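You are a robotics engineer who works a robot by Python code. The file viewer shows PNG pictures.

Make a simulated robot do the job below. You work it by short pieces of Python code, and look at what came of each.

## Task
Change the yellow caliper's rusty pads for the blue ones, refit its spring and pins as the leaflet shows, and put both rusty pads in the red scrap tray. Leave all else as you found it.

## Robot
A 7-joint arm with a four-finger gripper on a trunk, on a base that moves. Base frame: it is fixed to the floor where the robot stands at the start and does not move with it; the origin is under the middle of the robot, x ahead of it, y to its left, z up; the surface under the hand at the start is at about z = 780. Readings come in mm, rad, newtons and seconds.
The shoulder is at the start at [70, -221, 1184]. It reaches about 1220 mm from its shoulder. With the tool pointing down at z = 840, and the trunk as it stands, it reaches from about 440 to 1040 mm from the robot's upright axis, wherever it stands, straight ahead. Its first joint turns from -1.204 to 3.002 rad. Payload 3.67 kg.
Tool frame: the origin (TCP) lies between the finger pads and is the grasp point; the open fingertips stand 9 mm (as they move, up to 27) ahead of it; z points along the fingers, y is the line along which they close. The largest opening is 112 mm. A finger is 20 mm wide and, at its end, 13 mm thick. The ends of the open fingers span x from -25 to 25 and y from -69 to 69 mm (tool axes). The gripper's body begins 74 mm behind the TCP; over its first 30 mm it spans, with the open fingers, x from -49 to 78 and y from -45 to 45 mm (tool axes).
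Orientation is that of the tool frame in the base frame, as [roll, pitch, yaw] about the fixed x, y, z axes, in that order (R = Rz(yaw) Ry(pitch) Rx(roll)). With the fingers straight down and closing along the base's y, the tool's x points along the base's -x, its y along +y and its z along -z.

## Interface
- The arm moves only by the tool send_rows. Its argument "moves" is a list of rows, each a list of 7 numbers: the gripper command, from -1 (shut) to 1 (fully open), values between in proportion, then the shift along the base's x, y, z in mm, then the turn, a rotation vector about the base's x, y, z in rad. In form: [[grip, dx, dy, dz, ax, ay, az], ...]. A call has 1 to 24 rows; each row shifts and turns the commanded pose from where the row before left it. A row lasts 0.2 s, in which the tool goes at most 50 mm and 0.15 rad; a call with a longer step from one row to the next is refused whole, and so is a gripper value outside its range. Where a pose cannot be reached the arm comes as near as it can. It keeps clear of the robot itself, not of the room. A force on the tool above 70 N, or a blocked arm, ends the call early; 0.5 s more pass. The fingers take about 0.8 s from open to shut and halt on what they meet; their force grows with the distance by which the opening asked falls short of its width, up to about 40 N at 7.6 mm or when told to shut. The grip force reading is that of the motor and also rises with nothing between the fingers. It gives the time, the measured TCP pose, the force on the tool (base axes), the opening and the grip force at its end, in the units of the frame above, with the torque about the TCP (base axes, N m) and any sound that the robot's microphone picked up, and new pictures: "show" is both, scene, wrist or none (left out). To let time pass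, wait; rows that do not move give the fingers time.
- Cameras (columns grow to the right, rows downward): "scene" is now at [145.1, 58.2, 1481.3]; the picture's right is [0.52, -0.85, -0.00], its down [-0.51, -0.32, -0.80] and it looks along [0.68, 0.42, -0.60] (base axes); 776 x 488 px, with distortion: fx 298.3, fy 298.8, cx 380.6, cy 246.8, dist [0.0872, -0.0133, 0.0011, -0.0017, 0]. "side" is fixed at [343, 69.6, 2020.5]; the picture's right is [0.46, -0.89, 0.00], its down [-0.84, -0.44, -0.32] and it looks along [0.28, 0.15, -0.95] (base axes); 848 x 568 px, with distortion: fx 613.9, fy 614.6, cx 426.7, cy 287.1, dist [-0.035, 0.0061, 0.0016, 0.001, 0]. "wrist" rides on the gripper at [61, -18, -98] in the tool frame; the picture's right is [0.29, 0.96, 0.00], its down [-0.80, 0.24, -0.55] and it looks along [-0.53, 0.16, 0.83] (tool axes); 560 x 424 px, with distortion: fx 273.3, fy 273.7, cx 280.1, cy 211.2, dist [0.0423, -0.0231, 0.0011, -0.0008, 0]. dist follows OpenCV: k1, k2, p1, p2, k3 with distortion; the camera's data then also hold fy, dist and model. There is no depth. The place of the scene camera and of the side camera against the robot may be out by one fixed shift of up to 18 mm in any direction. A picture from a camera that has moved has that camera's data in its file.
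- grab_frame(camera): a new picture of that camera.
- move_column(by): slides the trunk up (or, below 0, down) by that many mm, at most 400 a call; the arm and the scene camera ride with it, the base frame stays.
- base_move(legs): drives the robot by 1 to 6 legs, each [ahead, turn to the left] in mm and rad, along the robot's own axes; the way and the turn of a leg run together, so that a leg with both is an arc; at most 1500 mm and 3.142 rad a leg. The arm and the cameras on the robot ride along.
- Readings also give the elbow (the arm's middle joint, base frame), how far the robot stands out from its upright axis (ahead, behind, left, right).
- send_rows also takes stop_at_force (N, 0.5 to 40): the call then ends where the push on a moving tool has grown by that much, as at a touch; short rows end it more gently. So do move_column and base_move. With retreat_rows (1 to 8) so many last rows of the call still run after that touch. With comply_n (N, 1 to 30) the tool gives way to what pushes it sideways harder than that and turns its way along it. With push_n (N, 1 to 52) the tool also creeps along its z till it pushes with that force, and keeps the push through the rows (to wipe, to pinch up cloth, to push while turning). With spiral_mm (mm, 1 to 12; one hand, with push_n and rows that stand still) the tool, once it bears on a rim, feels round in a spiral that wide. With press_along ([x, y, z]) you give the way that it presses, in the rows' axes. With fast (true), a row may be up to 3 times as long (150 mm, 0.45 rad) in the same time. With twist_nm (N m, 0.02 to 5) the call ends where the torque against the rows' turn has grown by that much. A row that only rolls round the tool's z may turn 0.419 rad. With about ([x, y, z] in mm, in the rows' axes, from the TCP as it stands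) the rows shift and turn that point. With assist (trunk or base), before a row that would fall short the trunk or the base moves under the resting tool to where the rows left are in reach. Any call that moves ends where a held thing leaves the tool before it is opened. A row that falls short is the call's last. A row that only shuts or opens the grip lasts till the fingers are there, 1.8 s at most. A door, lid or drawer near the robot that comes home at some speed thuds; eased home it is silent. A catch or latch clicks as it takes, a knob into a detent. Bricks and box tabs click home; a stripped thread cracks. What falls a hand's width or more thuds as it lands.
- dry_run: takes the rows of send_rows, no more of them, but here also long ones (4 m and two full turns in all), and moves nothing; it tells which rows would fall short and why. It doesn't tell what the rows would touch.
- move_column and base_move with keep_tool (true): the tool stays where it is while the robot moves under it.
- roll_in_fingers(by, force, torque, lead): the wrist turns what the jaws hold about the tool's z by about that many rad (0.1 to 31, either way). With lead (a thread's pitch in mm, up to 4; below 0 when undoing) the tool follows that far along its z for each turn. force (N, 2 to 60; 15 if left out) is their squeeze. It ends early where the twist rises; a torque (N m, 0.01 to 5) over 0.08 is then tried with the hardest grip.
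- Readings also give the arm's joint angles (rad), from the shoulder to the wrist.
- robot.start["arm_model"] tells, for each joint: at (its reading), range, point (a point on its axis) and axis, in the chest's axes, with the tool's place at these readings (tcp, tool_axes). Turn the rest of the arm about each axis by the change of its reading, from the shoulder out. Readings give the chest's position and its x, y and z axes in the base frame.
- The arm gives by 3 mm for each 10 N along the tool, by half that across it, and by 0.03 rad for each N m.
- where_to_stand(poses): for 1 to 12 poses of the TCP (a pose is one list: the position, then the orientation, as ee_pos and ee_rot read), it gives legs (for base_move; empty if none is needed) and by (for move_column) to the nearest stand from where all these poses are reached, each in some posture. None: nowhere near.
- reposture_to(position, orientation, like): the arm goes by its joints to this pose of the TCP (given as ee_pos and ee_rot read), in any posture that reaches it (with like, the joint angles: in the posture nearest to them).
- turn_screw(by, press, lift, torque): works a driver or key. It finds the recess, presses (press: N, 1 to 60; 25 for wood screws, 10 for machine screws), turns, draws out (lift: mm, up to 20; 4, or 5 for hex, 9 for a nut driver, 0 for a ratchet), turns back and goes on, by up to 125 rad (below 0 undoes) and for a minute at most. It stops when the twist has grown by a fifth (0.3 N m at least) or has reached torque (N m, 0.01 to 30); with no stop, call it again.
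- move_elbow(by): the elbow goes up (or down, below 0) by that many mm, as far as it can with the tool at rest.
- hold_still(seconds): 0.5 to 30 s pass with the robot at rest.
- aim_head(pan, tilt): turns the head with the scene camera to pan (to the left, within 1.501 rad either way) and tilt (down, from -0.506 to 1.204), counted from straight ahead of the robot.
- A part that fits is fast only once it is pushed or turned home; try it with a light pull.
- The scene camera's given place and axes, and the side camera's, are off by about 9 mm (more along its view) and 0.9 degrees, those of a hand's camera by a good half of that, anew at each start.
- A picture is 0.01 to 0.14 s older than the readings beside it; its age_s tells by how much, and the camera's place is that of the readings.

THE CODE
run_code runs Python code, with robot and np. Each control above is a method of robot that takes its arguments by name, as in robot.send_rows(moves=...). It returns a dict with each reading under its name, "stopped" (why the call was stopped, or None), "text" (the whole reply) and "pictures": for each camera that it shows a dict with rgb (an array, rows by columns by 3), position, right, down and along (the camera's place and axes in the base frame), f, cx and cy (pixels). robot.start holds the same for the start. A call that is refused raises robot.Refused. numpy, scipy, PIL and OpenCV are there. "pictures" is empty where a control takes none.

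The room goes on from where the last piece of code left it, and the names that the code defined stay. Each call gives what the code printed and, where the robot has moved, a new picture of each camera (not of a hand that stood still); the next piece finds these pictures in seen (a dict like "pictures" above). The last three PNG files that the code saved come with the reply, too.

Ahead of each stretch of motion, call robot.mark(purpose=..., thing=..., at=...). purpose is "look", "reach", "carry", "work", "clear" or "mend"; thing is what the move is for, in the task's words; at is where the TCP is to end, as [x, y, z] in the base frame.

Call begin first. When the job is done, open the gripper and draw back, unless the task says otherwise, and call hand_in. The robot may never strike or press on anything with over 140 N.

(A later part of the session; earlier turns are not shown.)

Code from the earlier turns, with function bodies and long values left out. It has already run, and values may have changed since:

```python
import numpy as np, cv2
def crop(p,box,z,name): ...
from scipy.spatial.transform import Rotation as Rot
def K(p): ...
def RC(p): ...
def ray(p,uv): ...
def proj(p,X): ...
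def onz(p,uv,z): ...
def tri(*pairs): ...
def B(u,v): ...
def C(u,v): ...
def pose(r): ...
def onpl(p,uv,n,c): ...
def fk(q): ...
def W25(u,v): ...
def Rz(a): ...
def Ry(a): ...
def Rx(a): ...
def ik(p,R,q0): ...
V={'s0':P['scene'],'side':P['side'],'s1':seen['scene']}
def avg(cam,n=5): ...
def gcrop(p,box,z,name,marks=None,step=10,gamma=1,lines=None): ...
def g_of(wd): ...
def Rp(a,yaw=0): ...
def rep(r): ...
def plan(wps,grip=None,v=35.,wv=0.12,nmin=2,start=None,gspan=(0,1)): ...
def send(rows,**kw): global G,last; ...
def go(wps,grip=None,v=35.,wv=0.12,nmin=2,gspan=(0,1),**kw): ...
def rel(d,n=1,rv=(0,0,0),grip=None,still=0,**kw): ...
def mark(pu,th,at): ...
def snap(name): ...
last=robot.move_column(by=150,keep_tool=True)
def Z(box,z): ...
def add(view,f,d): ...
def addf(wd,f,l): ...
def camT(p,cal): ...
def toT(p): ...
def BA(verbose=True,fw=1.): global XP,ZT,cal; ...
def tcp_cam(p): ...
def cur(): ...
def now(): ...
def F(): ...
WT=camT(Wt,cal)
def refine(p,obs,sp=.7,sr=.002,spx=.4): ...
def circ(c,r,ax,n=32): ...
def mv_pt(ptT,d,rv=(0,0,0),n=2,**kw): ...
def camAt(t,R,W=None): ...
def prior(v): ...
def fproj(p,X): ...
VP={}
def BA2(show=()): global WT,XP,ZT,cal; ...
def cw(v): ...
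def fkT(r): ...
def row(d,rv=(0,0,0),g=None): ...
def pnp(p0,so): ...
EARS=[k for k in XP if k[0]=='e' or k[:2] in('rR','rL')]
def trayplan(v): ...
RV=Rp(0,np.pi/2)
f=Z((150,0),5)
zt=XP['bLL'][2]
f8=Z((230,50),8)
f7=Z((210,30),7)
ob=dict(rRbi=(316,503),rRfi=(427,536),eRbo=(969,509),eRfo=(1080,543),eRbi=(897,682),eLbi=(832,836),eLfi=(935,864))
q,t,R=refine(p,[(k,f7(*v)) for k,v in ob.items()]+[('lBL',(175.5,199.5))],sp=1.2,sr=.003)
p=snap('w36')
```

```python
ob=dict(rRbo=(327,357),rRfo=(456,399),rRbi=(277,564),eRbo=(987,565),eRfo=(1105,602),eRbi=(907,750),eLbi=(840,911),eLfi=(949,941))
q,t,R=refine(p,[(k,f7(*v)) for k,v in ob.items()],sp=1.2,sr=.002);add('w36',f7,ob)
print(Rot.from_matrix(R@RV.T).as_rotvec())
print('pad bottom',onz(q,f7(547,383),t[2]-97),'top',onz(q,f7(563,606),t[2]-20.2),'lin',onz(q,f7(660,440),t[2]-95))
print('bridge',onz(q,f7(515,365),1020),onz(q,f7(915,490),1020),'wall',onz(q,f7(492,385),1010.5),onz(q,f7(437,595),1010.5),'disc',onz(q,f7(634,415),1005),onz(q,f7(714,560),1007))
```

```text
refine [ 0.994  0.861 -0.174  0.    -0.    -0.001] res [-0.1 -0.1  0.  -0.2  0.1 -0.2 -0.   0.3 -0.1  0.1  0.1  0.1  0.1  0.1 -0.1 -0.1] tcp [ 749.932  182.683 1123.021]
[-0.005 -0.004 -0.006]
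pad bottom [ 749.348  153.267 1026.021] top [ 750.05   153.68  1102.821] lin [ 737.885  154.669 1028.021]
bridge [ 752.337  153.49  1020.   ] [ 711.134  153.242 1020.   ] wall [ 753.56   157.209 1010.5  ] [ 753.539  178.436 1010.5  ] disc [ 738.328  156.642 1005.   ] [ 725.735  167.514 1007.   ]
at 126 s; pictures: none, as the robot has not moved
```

```python
send([row([1.4,.4,-1],[.002,-.002,.002])]+[row([0,0,-3])]*8,stop_at_force=4);t,R=now()
p=snap('w37');gcrop(p,(210,30,400,200),7,'a.png',gamma=.7,marks=proj(cw('w37'),[XP[k] for k in EARS]))
```

```text
t=128.2 p [ 751.018  183.836 1096.2  ] rv [-0.011  0.003  1.566] F [ 0.037  0.093 -2.2  ] M [ 0.028 -0.011 -0.01 ] w 5.1 ff 38.8 stop None
    ['joint angles: [2.255, 0.379, 0.36, 1.606, -0.726, -0.843, -1.171]', "joints allow a turn about the tool's z of: [4.363, -2.094]"]
now [ 751.713  183.862 1095.787] [-0.01   0.002  1.566]
at 128 s; pictures: scene, wrist, side, a.png
```

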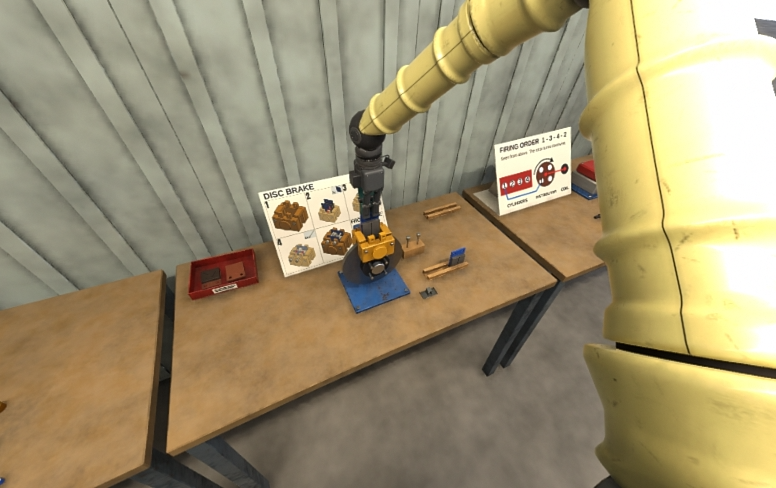

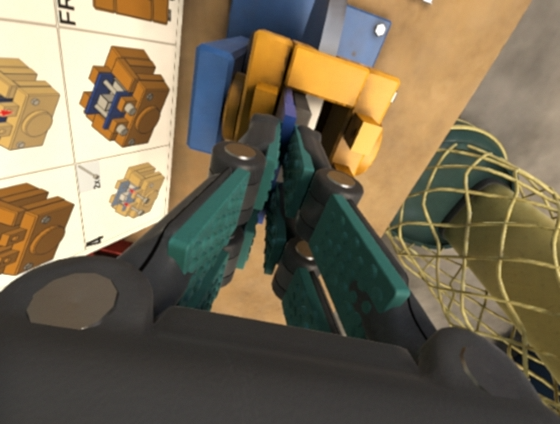

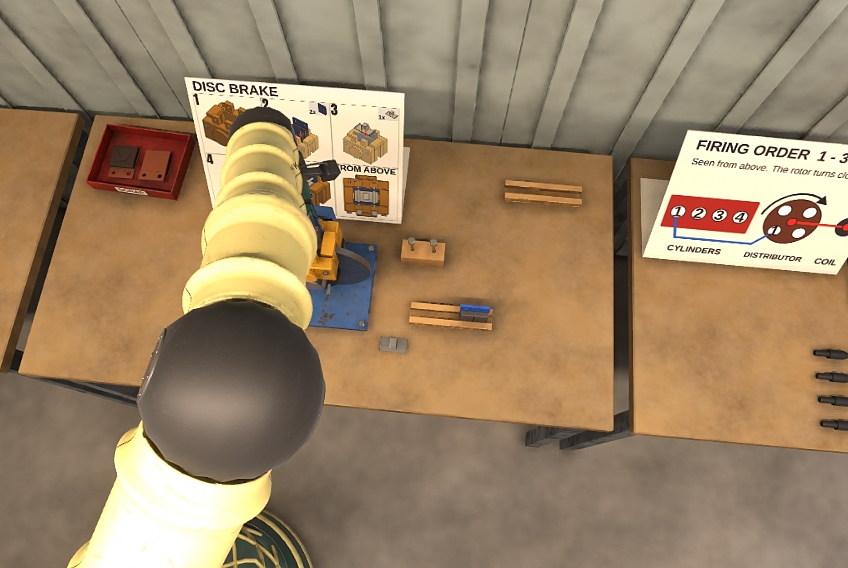

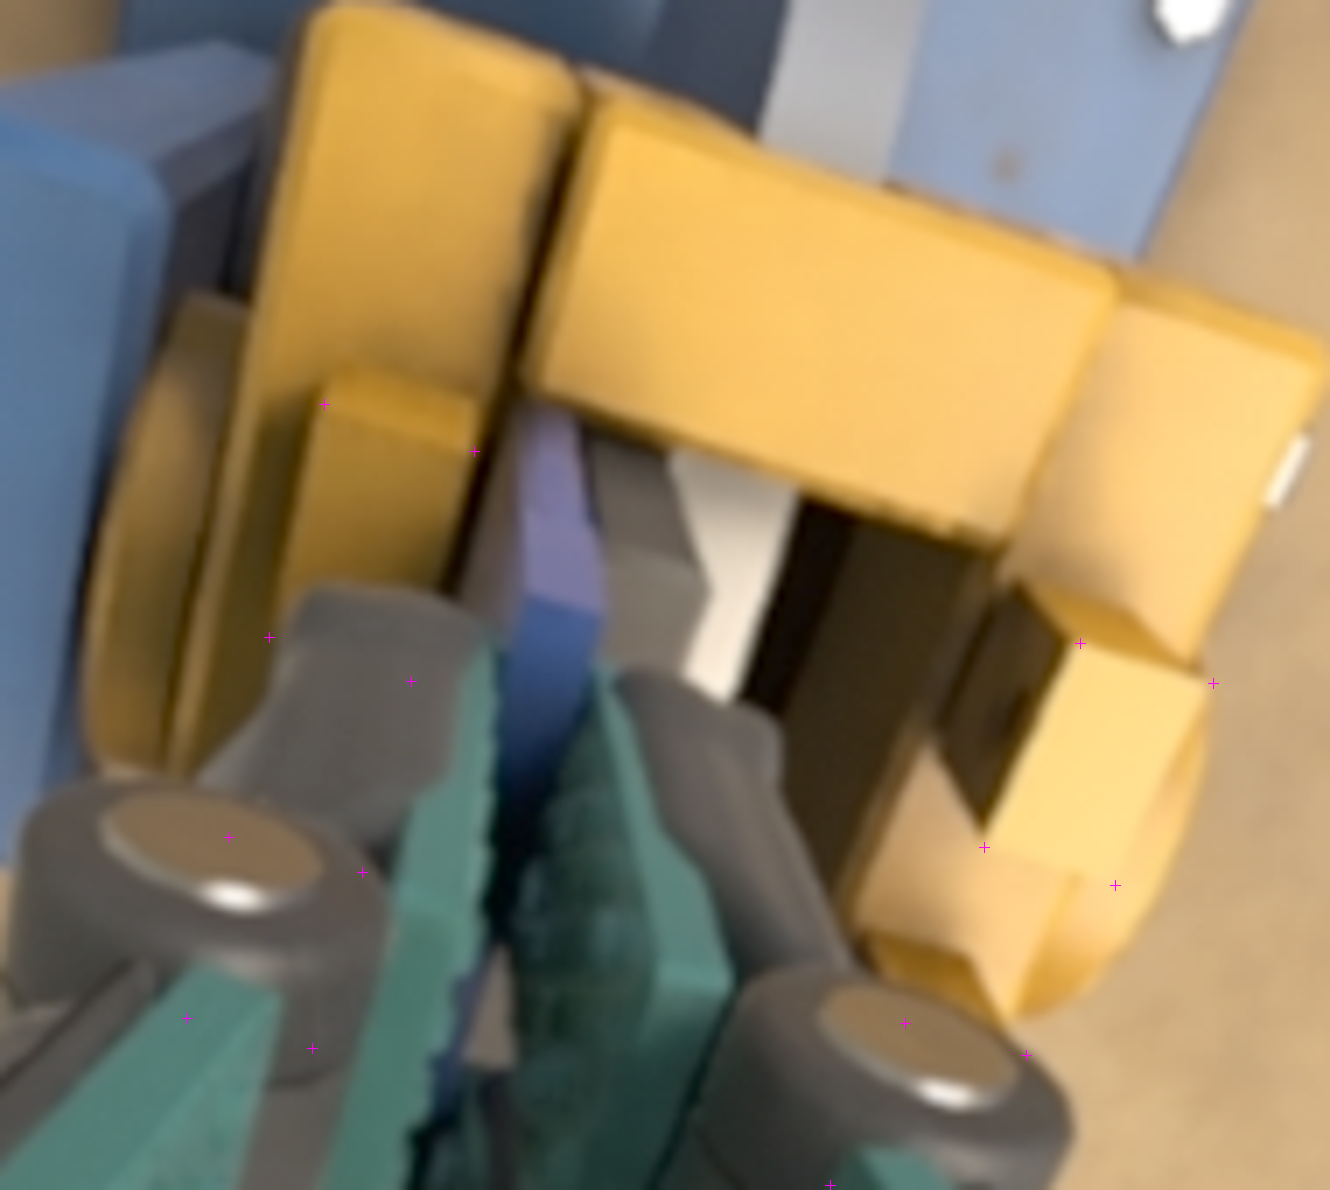

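```python
rel([0,-.7,-33.8],7,rv=[.006,0,.002],stop_at_force=5);t,R=now()
p=snap('w38');gcrop(p,(220,40,430,200),6,'a.png',gamma=.7,marks=proj(cw('w38'),[XP[k] for k in EARS]))
if t[2]<1065:
    mark('clear','first blue pad',t+[0,0,25]);rel([0,0,0],grip=g_of(16),still=1)
    p=snap('w39');gcrop(p,(220,40,430,240),6,'b.png',gamma=.7,marks=proj(cw('w39'),[XP[k] for k in EARS+['oBfR','oBbR','oBfL','oBbL']]))
```

```text
t=130.3 p [ 749.538  182.271 1064.3  ] rv [-0.004 -0.009  1.574] F [ 1.023 -0.405 -3.1  ] M [ 0.008 -0.035 -0.01 ] w 5.1 ff 38.8 stop None
    ['joint angles: [2.215, 0.377, 0.351, 1.609, -0.74, -0.792, -1.173]', "joints allow a turn about the tool's z of: [4.538, -2.094]"]
now [ 750.084  182.104 1063.893] [-0.005 -0.009  1.573]
t=131.3 p [ 749.669  181.789 1064.1  ] rv [-0.004 -0.009  1.574] F [-0.449  1.038 -0.2  ] M [-0.006  0.013  0.   ] w 16.1 ff 0.0 stop None
    ['mean force: [0.23, 0.1, -0.56]', 'joint angles: [2.213, 0.379, 0.351, 1.607, -0.738, -0.794, -1.175]', "joints allow a turn about the tool's z of: [4.538, -2.094]"]
at 131 s; pictures: scene, wrist, side, a.png, b.png
```

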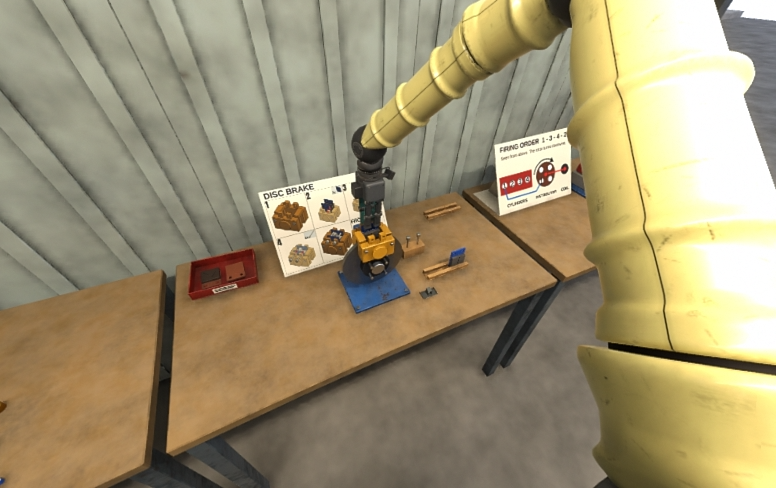

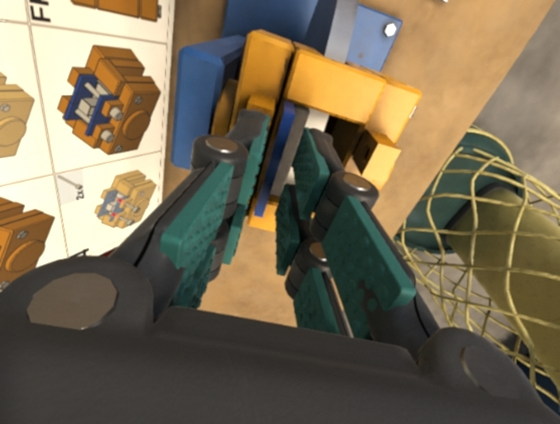

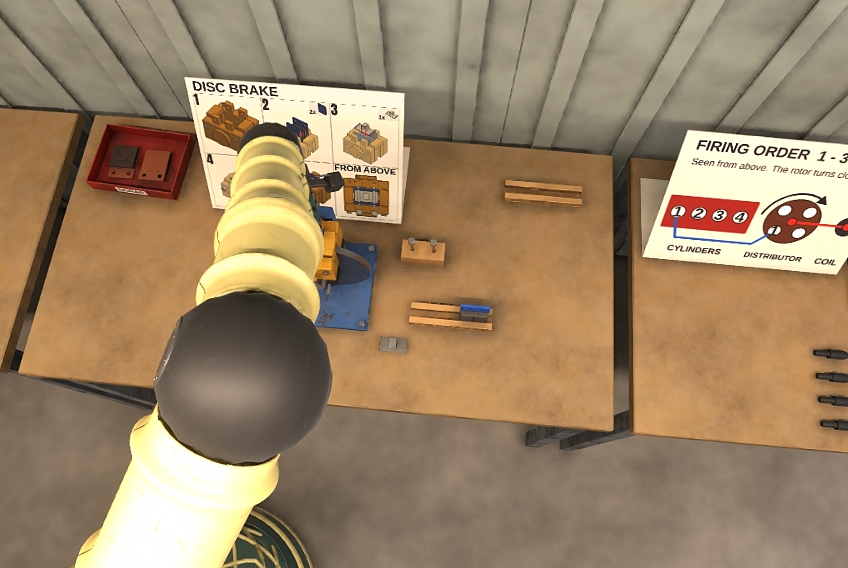

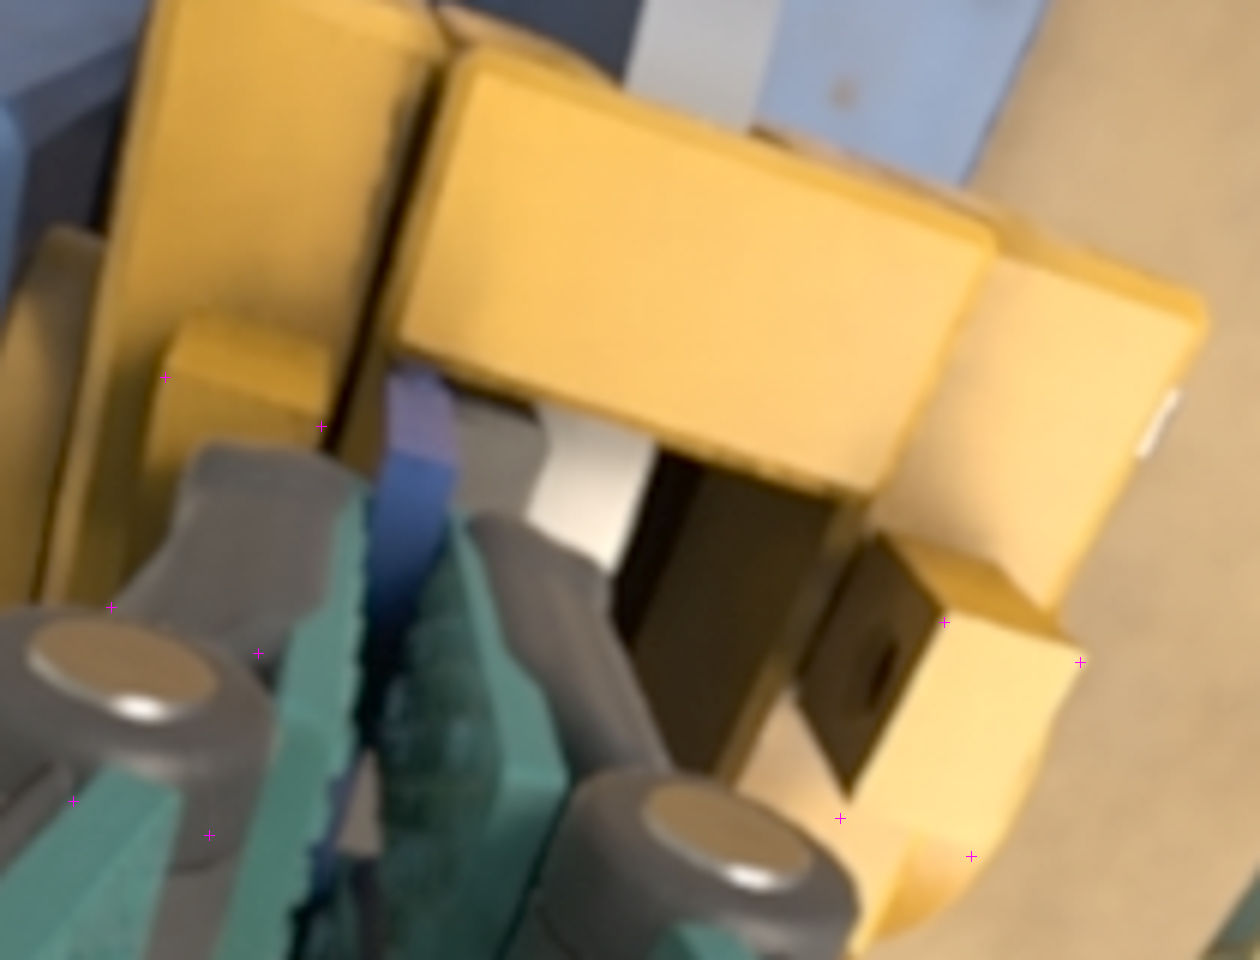

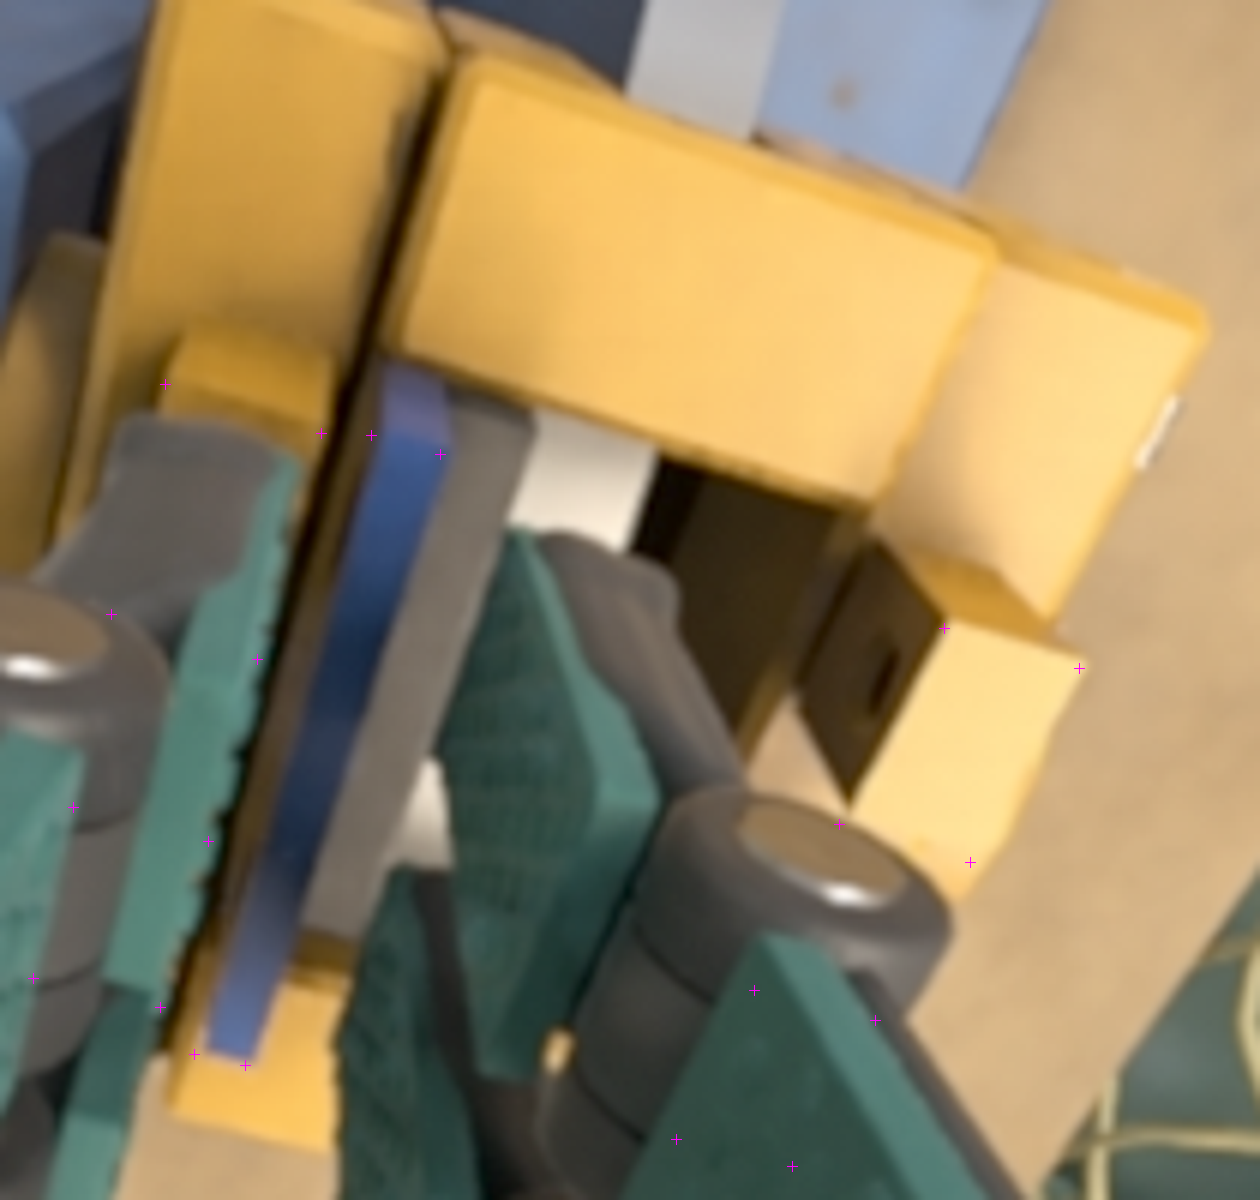

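```python
f6=Z((220,40),6)
ob=dict(rRbo=(168,378),rRfo=(324,427),eRbo=(949,618),eRfo=(1087,659),eRbi=(846,812))
q,t,R=refine(p,[(k,f6(*v)) for k,v in ob.items()],sp=1.2,sr=.002);add('w39',f6,ob)
print([onz(q,f6(*uv),1037.3) for uv in((378,425),(448,445),(203,1049),(255,1061))])
mark('reach','second blue pad',[686.6,-132.1,880])
go([([749,178,1088],RV),([720,70,1075],RV),([690,-90,970],RV),([686.6,-132.1,906],RV)],grip=g_of(22),v=40);now()
p=snap('w40');gcrop(p,(150,0,400,230),5,'a.png',gamma=.75,marks=proj(cw('w40'),[XP[k] for k in('bRR','bRL','rkFR')]))
```

```text
refine [ 0.37   1.168  0.009  0.001  0.001 -0.002] res [ 0.1 -0.3  0.2 -0.3  0.1  0.2 -0.3 -0.  -0.2  0.7] tcp [ 750.189  182.372 1063.966]
[array([ 753.792,  153.686, 1037.3  ]), array([ 748.444,  153.561, 1037.3  ]), array([ 753.229,  211.45 , 1037.3  ]), array([ 748.289,  211.374, 1037.3  ])]
t=134.1 p [ 686.557 -132.445  907.6  ] rv [ 0.006 -0.002  1.567] F [0.05  1.486 0.   ] M [-0.002  0.022  0.01 ] w 22.0 ff 0.0 stop None
    ['joint angles: [2.002, 0.759, 0.262, 1.375, -0.84, -0.756, -1.581]', "joints allow a turn about the tool's z of: [5.76, -1.571]"]
now [ 687.333 -132.13   907.124] [ 0.006 -0.003  1.567]
at 134 s; pictures: scene, wrist, side, a.png
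```

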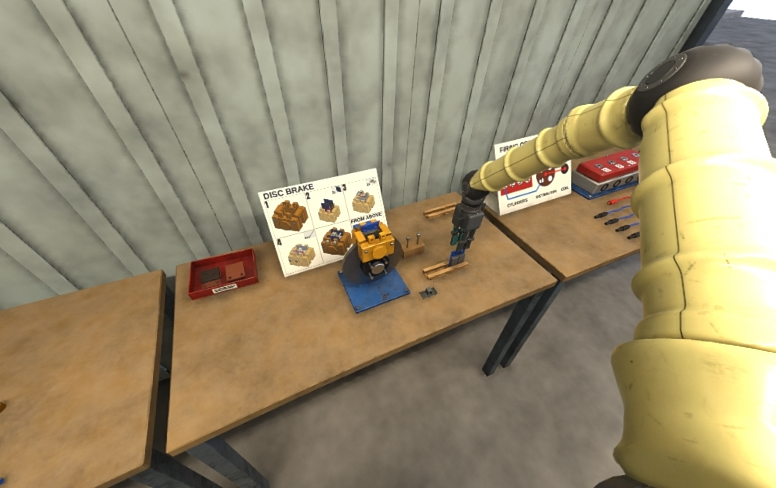

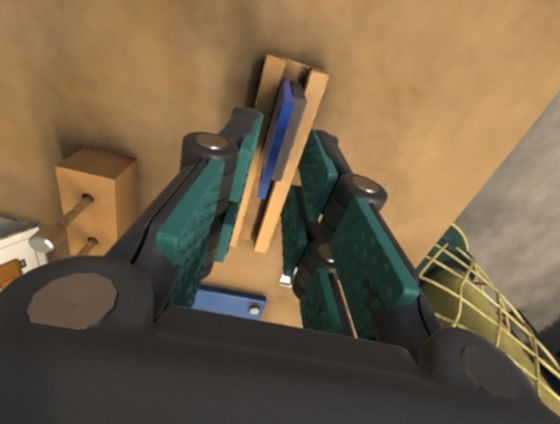

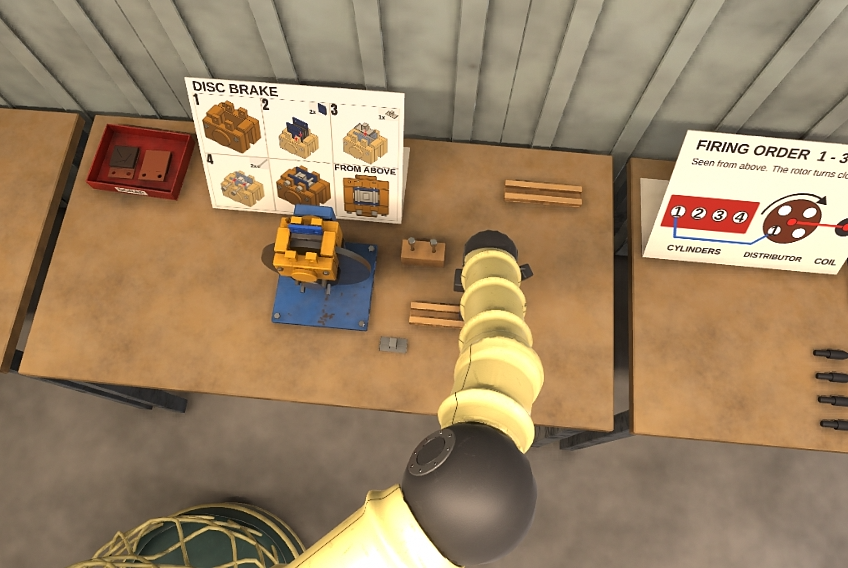

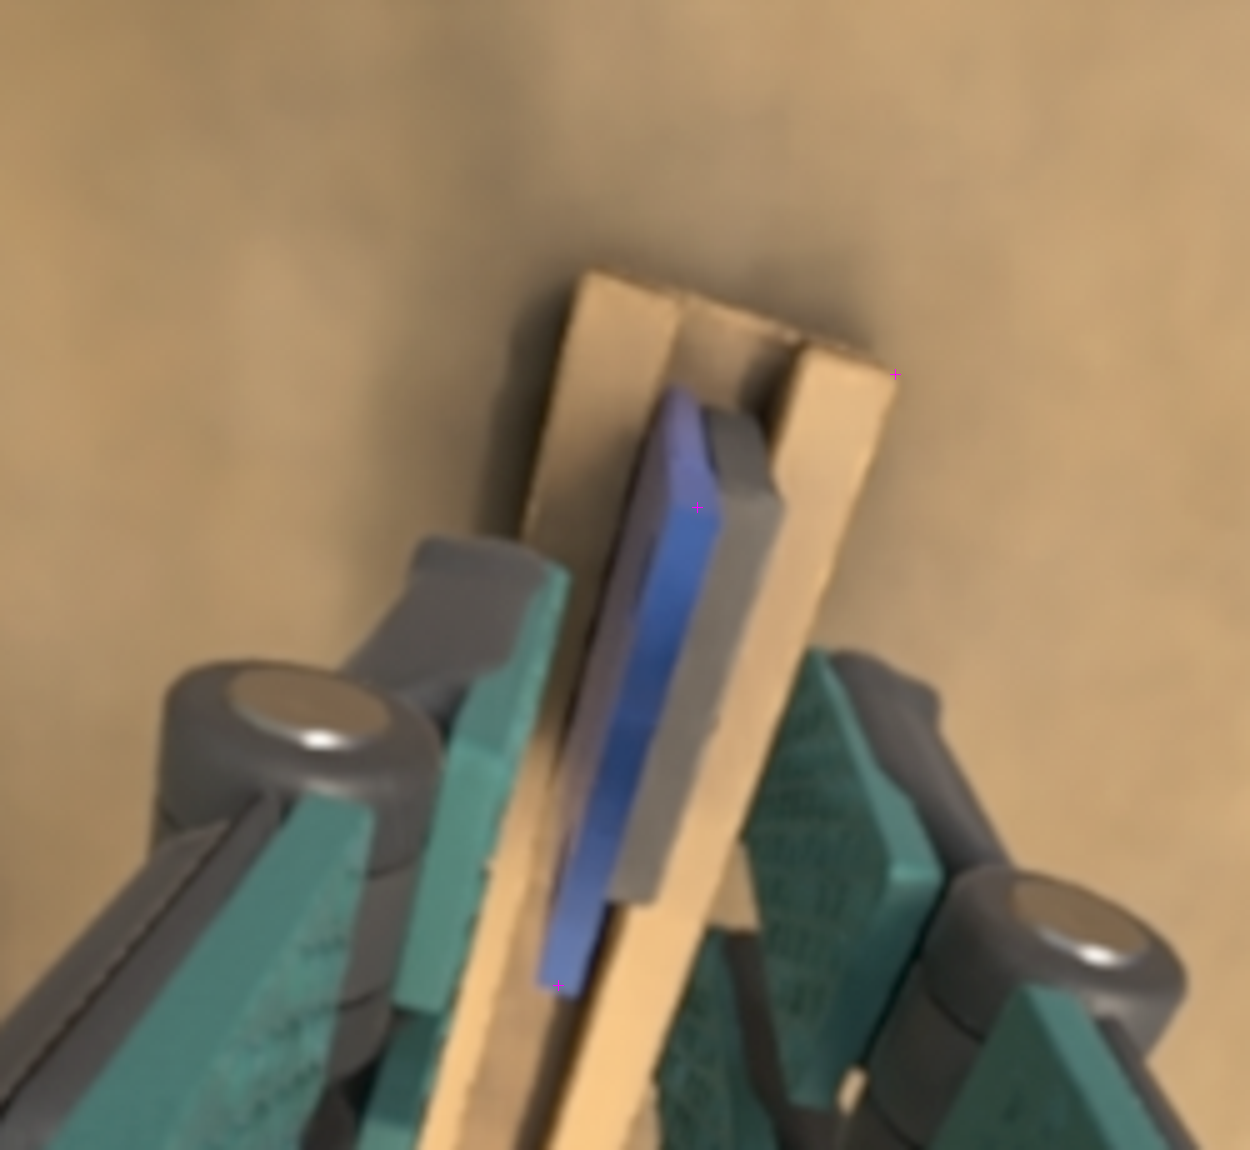

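```python
f=Z((150,0),5)
ob=dict(bRR=(695,513),bRL=(555,992),rkFR=(897,379));add('w40',f,ob)
q,t,R=refine(p,[(k,f(*v)) for k,v in ob.items()],sp=1.,sr=.002)
a,b=onz(q,f(695,513),zt),onz(q,f(555,992),zt);print(a,b,np.linalg.norm(a-b),t)
dd=(a+b)/2+[0,0,26.5-6.4]-t;rv=Rot.from_matrix(RV@R.T).as_rotvec();print(dd,rv)
assert np.abs(dd[:2]).max()<4
RV2=Rp(0,-np.pi/2)
send([row([dd[0]/2,dd[1]/2,dd[2]/6],rv/4)]*2+[row([0,0,dd[2]/6])]*4,stop_at_force=5)
if not last['stopped']:
    rel([0,0,0],grip=-1,still=1);now()
    p=snap('w41')
    if 3.5<last['width']<6.5:
        mark('carry','second blue pad',[711.8,182.6,1062])
        rel([0,0,26],5,stop_at_force=10);now()
        rows=plan([([688,-110,990],Rp(0,1.05)),([698,10,1110],Rp(0,-.25)),([708,125,1148],Rp(0,-1.25)),([711.6,182.6,1138],RV2)],v=32,wv=.14)
        dr=robot.dry_run(moves=rows[:24])['text'];print(len(rows),dr)
        if dr.startswith('every'):
            send(rows);now()
            p=snap('w42');gcrop(p,(210,30,400,200),7,'a.png',gamma=.7,marks=proj(cw('w42'),[XP[k] for k in EARS]))
```

```text
refine [ 1.378 -0.562  0.19  -0.    -0.     0.001] res [ 0.1  0.   0.3  0.  -0.3 -0.1] tcp [ 686.849 -132.601  906.149]
[ 686.838 -161.21   860.184] [ 686.657 -103.034  860.184] 58.176197384029216 [ 686.849 -132.601  906.149]
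[ -0.102   0.479 -25.865] [-0.007 -0.002  0.003]
t=135.8 p [ 686.79  -129.956  881.2  ] rv [ 0.003 -0.002  1.567] F [0.353 0.076 1.2  ] M [-0.024  0.02   0.01 ] w 22.0 ff 0.0 stop None
    ['joint angles: [1.953, 0.75, 0.271, 1.356, -0.834, -0.724, -1.583]', "joints allow a turn about the tool's z of: [5.76, -1.571]"]
t=136.8 p [ 687.293 -130.586  880.1  ] rv [-0.006  0.003  1.568] F [ 0.225 -0.519  0.2  ] M [-0.017 -0.015 -0.03 ] w 5.1 ff 38.8 stop None
    ['mean force: [0.39, 0.02, -0.11]', 'joint angles: [1.957, 0.745, 0.262, 1.363, -0.841, -0.716, -1.574]', "joints allow a turn about the tool's z of: [5.76, -1.571]"]
now [ 687.595 -130.605  879.777] [-0.006  0.002  1.567]
t=138.3 p [ 687.022 -132.63   906.2  ] rv [-0.006  0.     1.568] F [ 0.112 -0.26  -2.9  ] M [ 0.002 -0.022 -0.01 ] w 5.1 ff 39.0 stop None
    ['joint angles: [2.007, 0.75, 0.248, 1.384, -0.841, -0.74, -1.573]', "joints allow a turn about the tool's z of: [5.76, -1.571]"]
now [ 687.528 -132.27   906.322] [-0.006 -0.     1.566]
24 every row is in reach
t=143.6 p [ 711.042  182.563 1138.   ] rv [-0.002 -0.001 -1.565] F [ 0.891  0.077 -2.5  ] M [-0.015  0.017  0.   ] w 5.1 ff 38.9 stop None
    ['joint angles: [2.407, -0.131, -0.192, 1.719, 0.337, -0.733, 1.171]', "joints allow a turn about the tool's z of: [0.873, -5.236]"]
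now [ 711.113  182.939 1138.45 ] [-0.001 -0.002 -1.565]
at 144 s; pictures: scene, wrist, side, a.png
```

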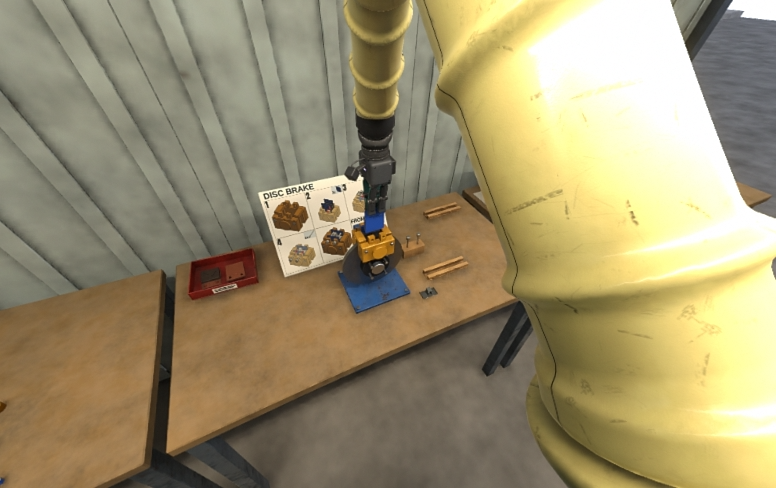

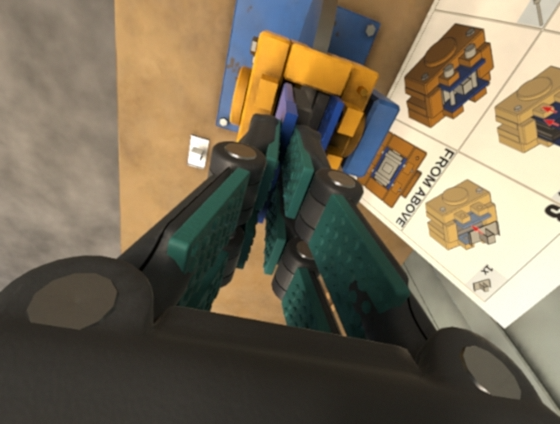

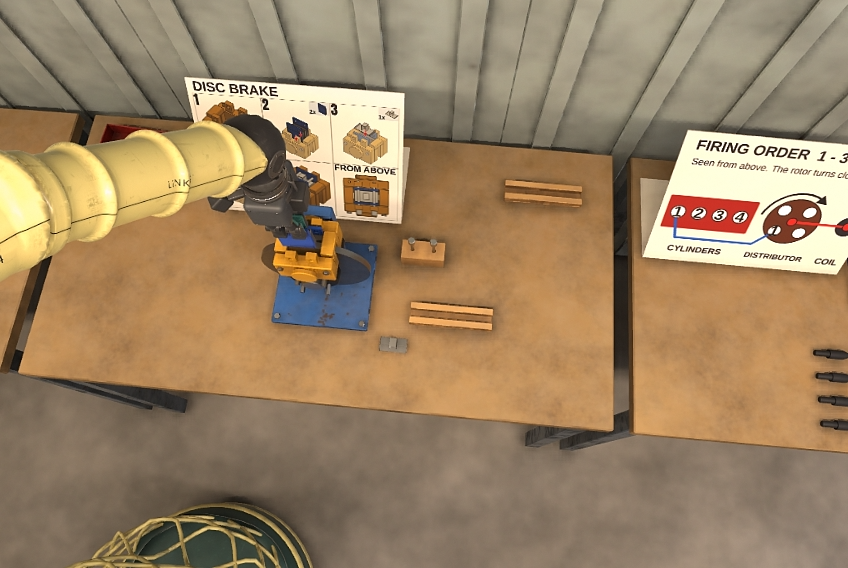

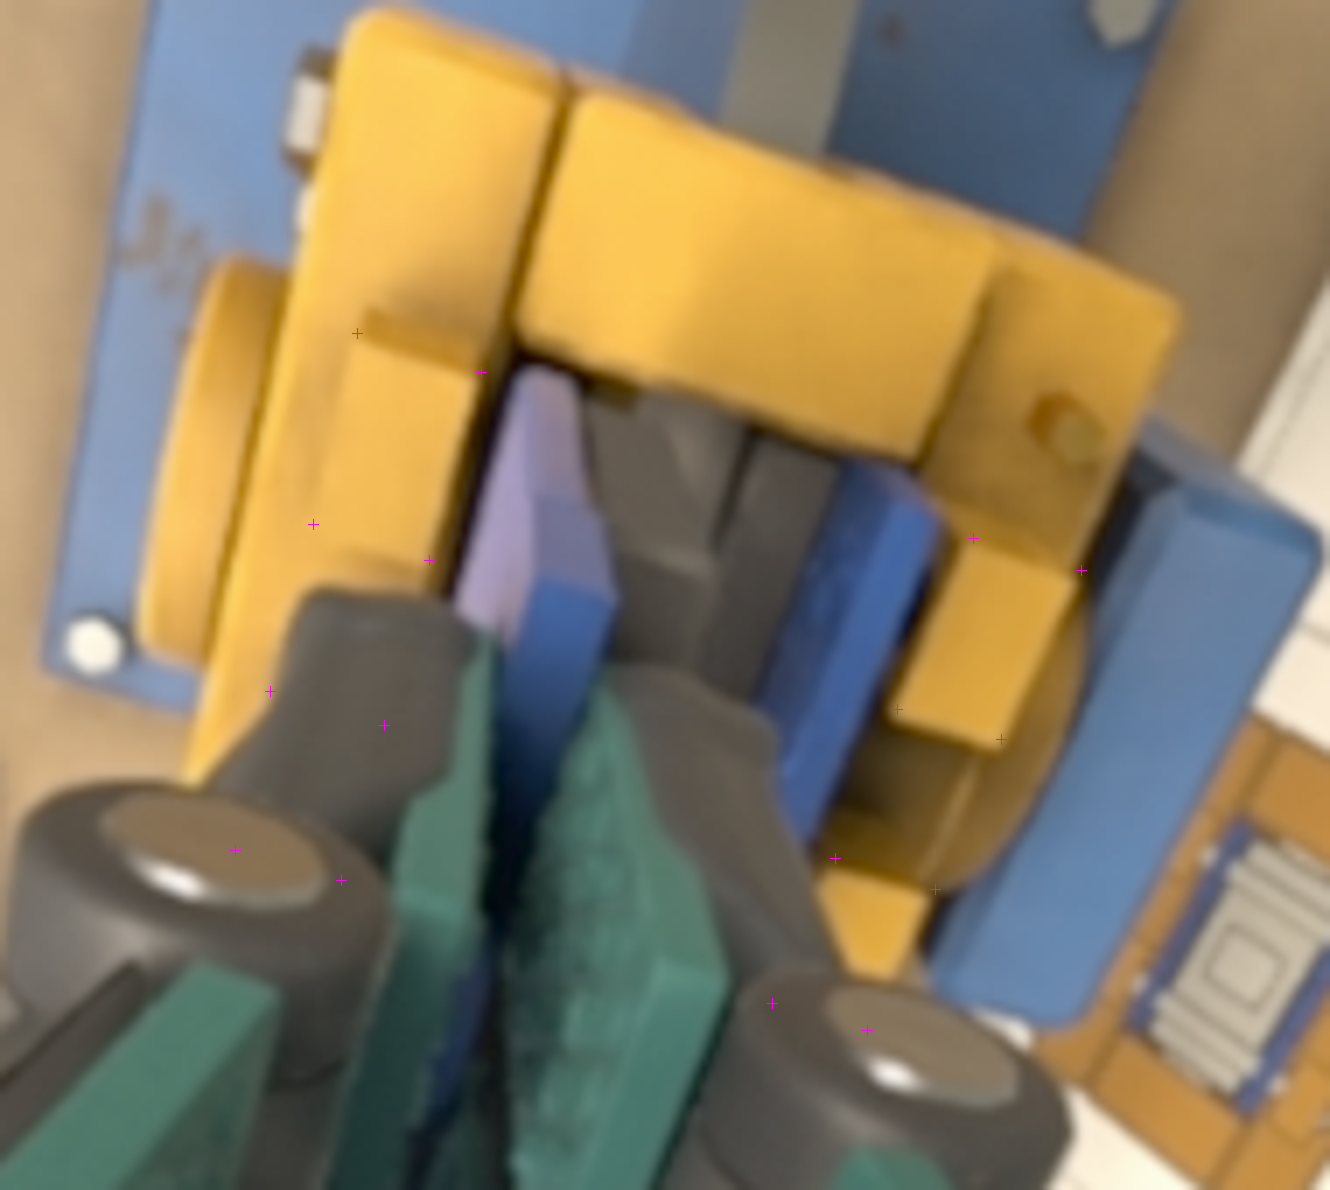

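```python
ob=dict(eLfo=(358,335),eLbo=(479,376),eLbi=(424,566),rLfo=(966,542),rLbo=(1075,577),rLfi=(889,716),rLbi=(996,753),rRfi=(827,866),rRbi=(929,898))
add('w42',f7,ob); d,vs=BA2(['eLbo','rLfo','eRbo','holeR','holeL'])
t,R=VP['w42'];q=cw('w42');print(t,Rot.from_matrix(R@RV2.T).as_rotvec())
pb=onz(q,f7(548,371),t[2]-96.6);pt=onz(q,f7(575,588),t[2]-19.8)
print('pad bottom',pb,'top',pt)
print('bridge',onz(q,f7(520,345),1020),onz(q,f7(900,463),1020),'disc',onz(q,f7(640,395),1005),onz(q,f7(745,430),1005))
```

```text
cal [3.879 3.867 1.303] [ 0.338  0.007 -0.183] [ 0.174  0.348  0.445 26.557 25.752 22.939  8.953] rms 0.8695769739516502
eLbo [ 705.947  209.479 1034.395]
rLfo [ 757.624  209.253 1034.367]
eRbo [ 705.734  155.516 1034.469]
holeR [ 693.697  164.366 1025.727]
holeL [ 693.674  200.372 1025.78 ]
[ 711.457  183.156 1138.109] [-0.001 -0.     0.008]
pad bottom [ 711.744  213.057 1041.509] top [ 711.291  213.374 1118.309]
bridge [ 709.839  211.425 1020.   ] [ 751.571  212.394 1020.   ] disc [ 724.899  208.511 1005.   ] [ 737.331  208.559 1005.   ]
at 144 s; pictures: none, as the robot has not moved
```

```python
send([row([.15,-.9,-3.5],[0,0,-.005])]*2+[row([0,0,-3.5])]*2,stop_at_force=4);now()
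p=snap('w43');gcrop(p,(210,30,400,200),7,'a.png',gamma=.7,marks=proj(cw('w43'),[XP[k] for k in EARS]))
```

```text
t=144.8 p [ 711.563  182.249 1121.9  ] rv [-0.001 -0.002 -1.574] F [-0.337  0.779 -2.2  ] M [-0.037  0.015 -0.02 ] w 5.1 ff 38.7 stop None
    ['joint angles: [2.384, -0.127, -0.192, 1.719, 0.342, -0.712, 1.173]', "joints allow a turn about the tool's z of: [0.873, -5.236]"]
now [ 711.941  182.19  1122.441] [-0.002 -0.002 -1.574]
at 145 s; pictures: scene, wrist, side, a.png
```

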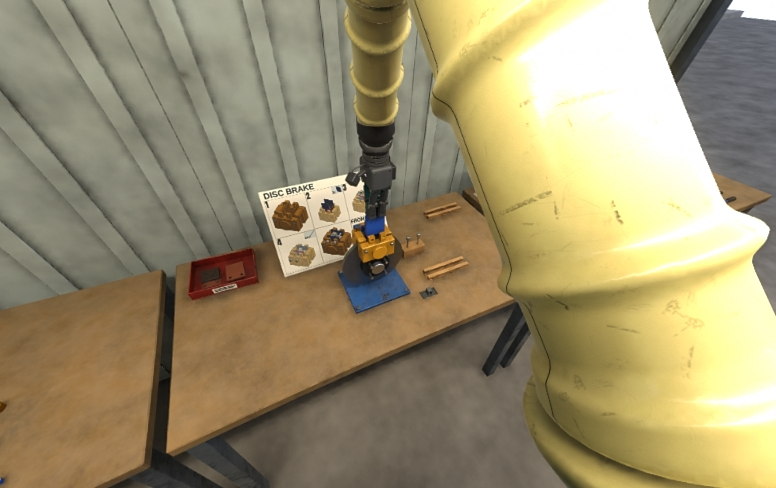

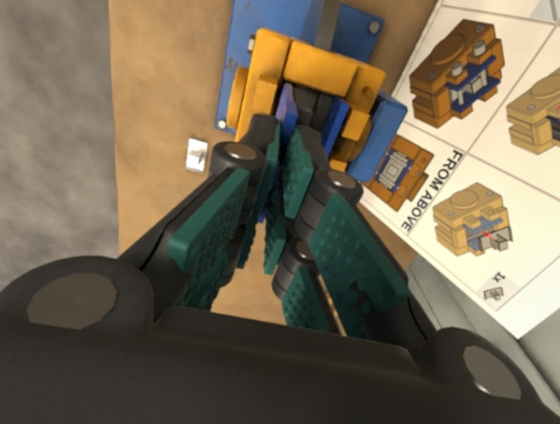

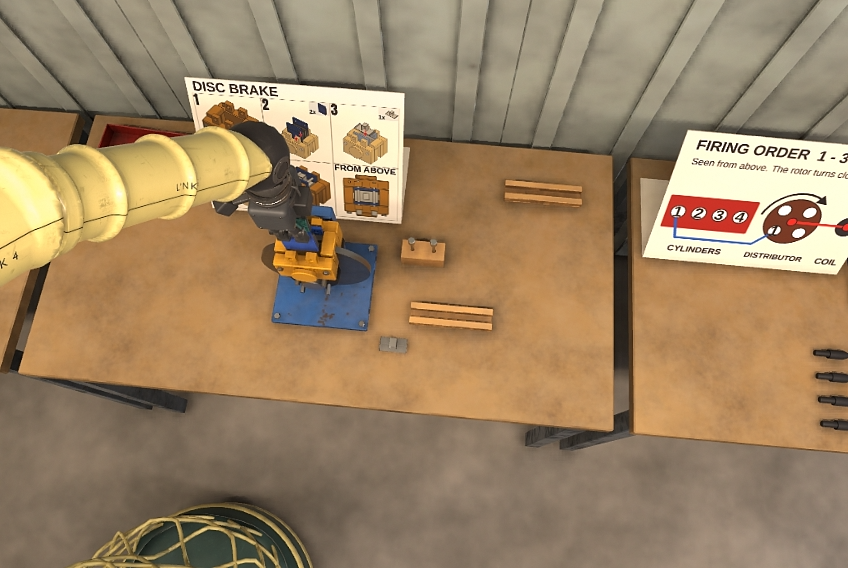

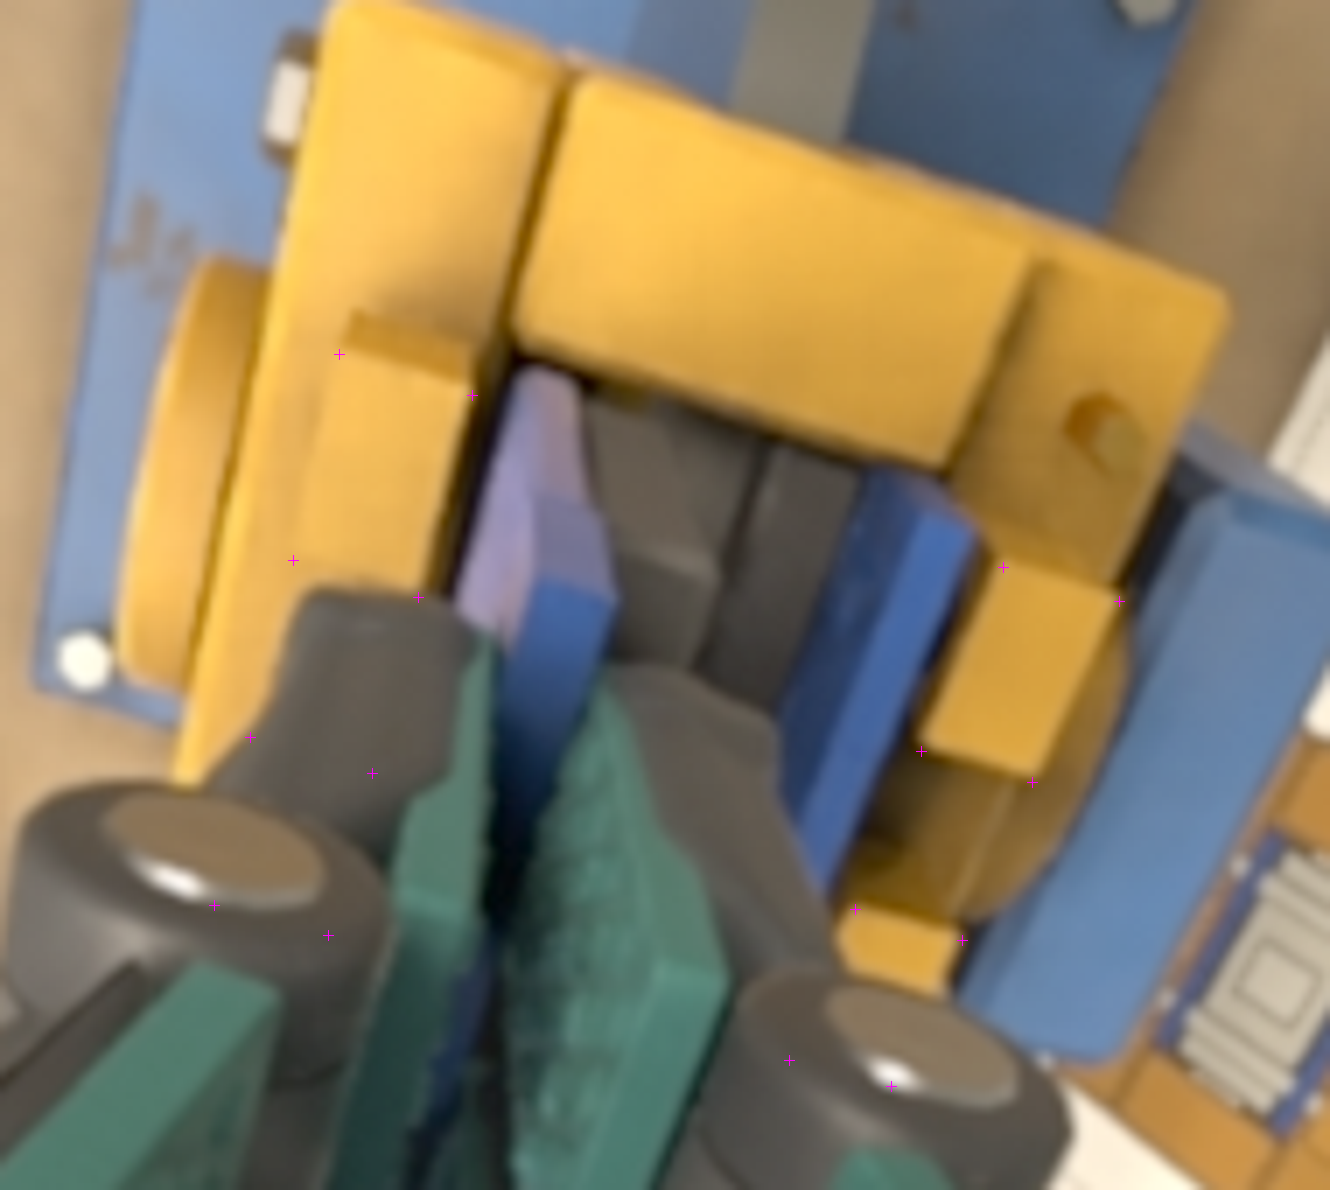

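```python
ob=dict(eLfo=(340,348),eLbo=(472,390),rLfo=(1001,561),rLbo=(1119,597),rLfi=(919,743),rLbi=(1033,780),rRfi=(853,904),rRbi=(962,936))
q,t,R=refine(p,[(k,f7(*v)) for k,v in ob.items()],sp=1.2,sr=.002);add('w43',f7,ob)
pb=onz(q,f7(548,371),t[2]-96.6);pt=onz(q,f7(575,588),t[2]-19.8);print(pb,pt)
dd=np.array([711.9,211.4])-pb[:2];print(dd);assert np.abs(dd).max()<1.5
send([row([dd[0]*.8,dd[1]*.8,-1.5])]+[row([0,0,-3])]*7+[row([0,0,-5])]*6+[row([0,0,-2.5])]*2,stop_at_force=4);t,R=now()
p=snap('w44');gcrop(p,(220,40,430,200),6,'a.png',gamma=.7,marks=proj(cw('w44'),[XP[k] for k in EARS]))
```

```text
refine [-0.35  -0.     0.227 -0.     0.     0.   ] res [-0.2  0.1  0.  -0.   0.2  0.2 -0.1 -0.1  0.2  0.4 -0.2 -0.4  0.2 -0.  -0.1 -0.2] tcp [ 712.001  181.911 1122.79 ]
[ 712.555  211.635 1026.19 ] [ 712.132  212.106 1102.99 ]
[-0.655 -0.235]
t=148.3 p [ 711.288  181.283 1066.8  ] rv [ 0.001 -0.003 -1.574] F [ 1.472 -1.443 -2.5  ] M [ 0.009 -0.058  0.04 ] w 5.1 ff 38.8 stop None
    ['joint angles: [2.307, -0.113, -0.18, 1.719, 0.356, -0.628, 1.161]', "joints allow a turn about the tool's z of: [1.222, -5.236]"]
now [ 711.209  181.698 1066.765] [ 0.    -0.004 -1.572]
at 148 s; pictures: scene, wrist, side, a.png
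```

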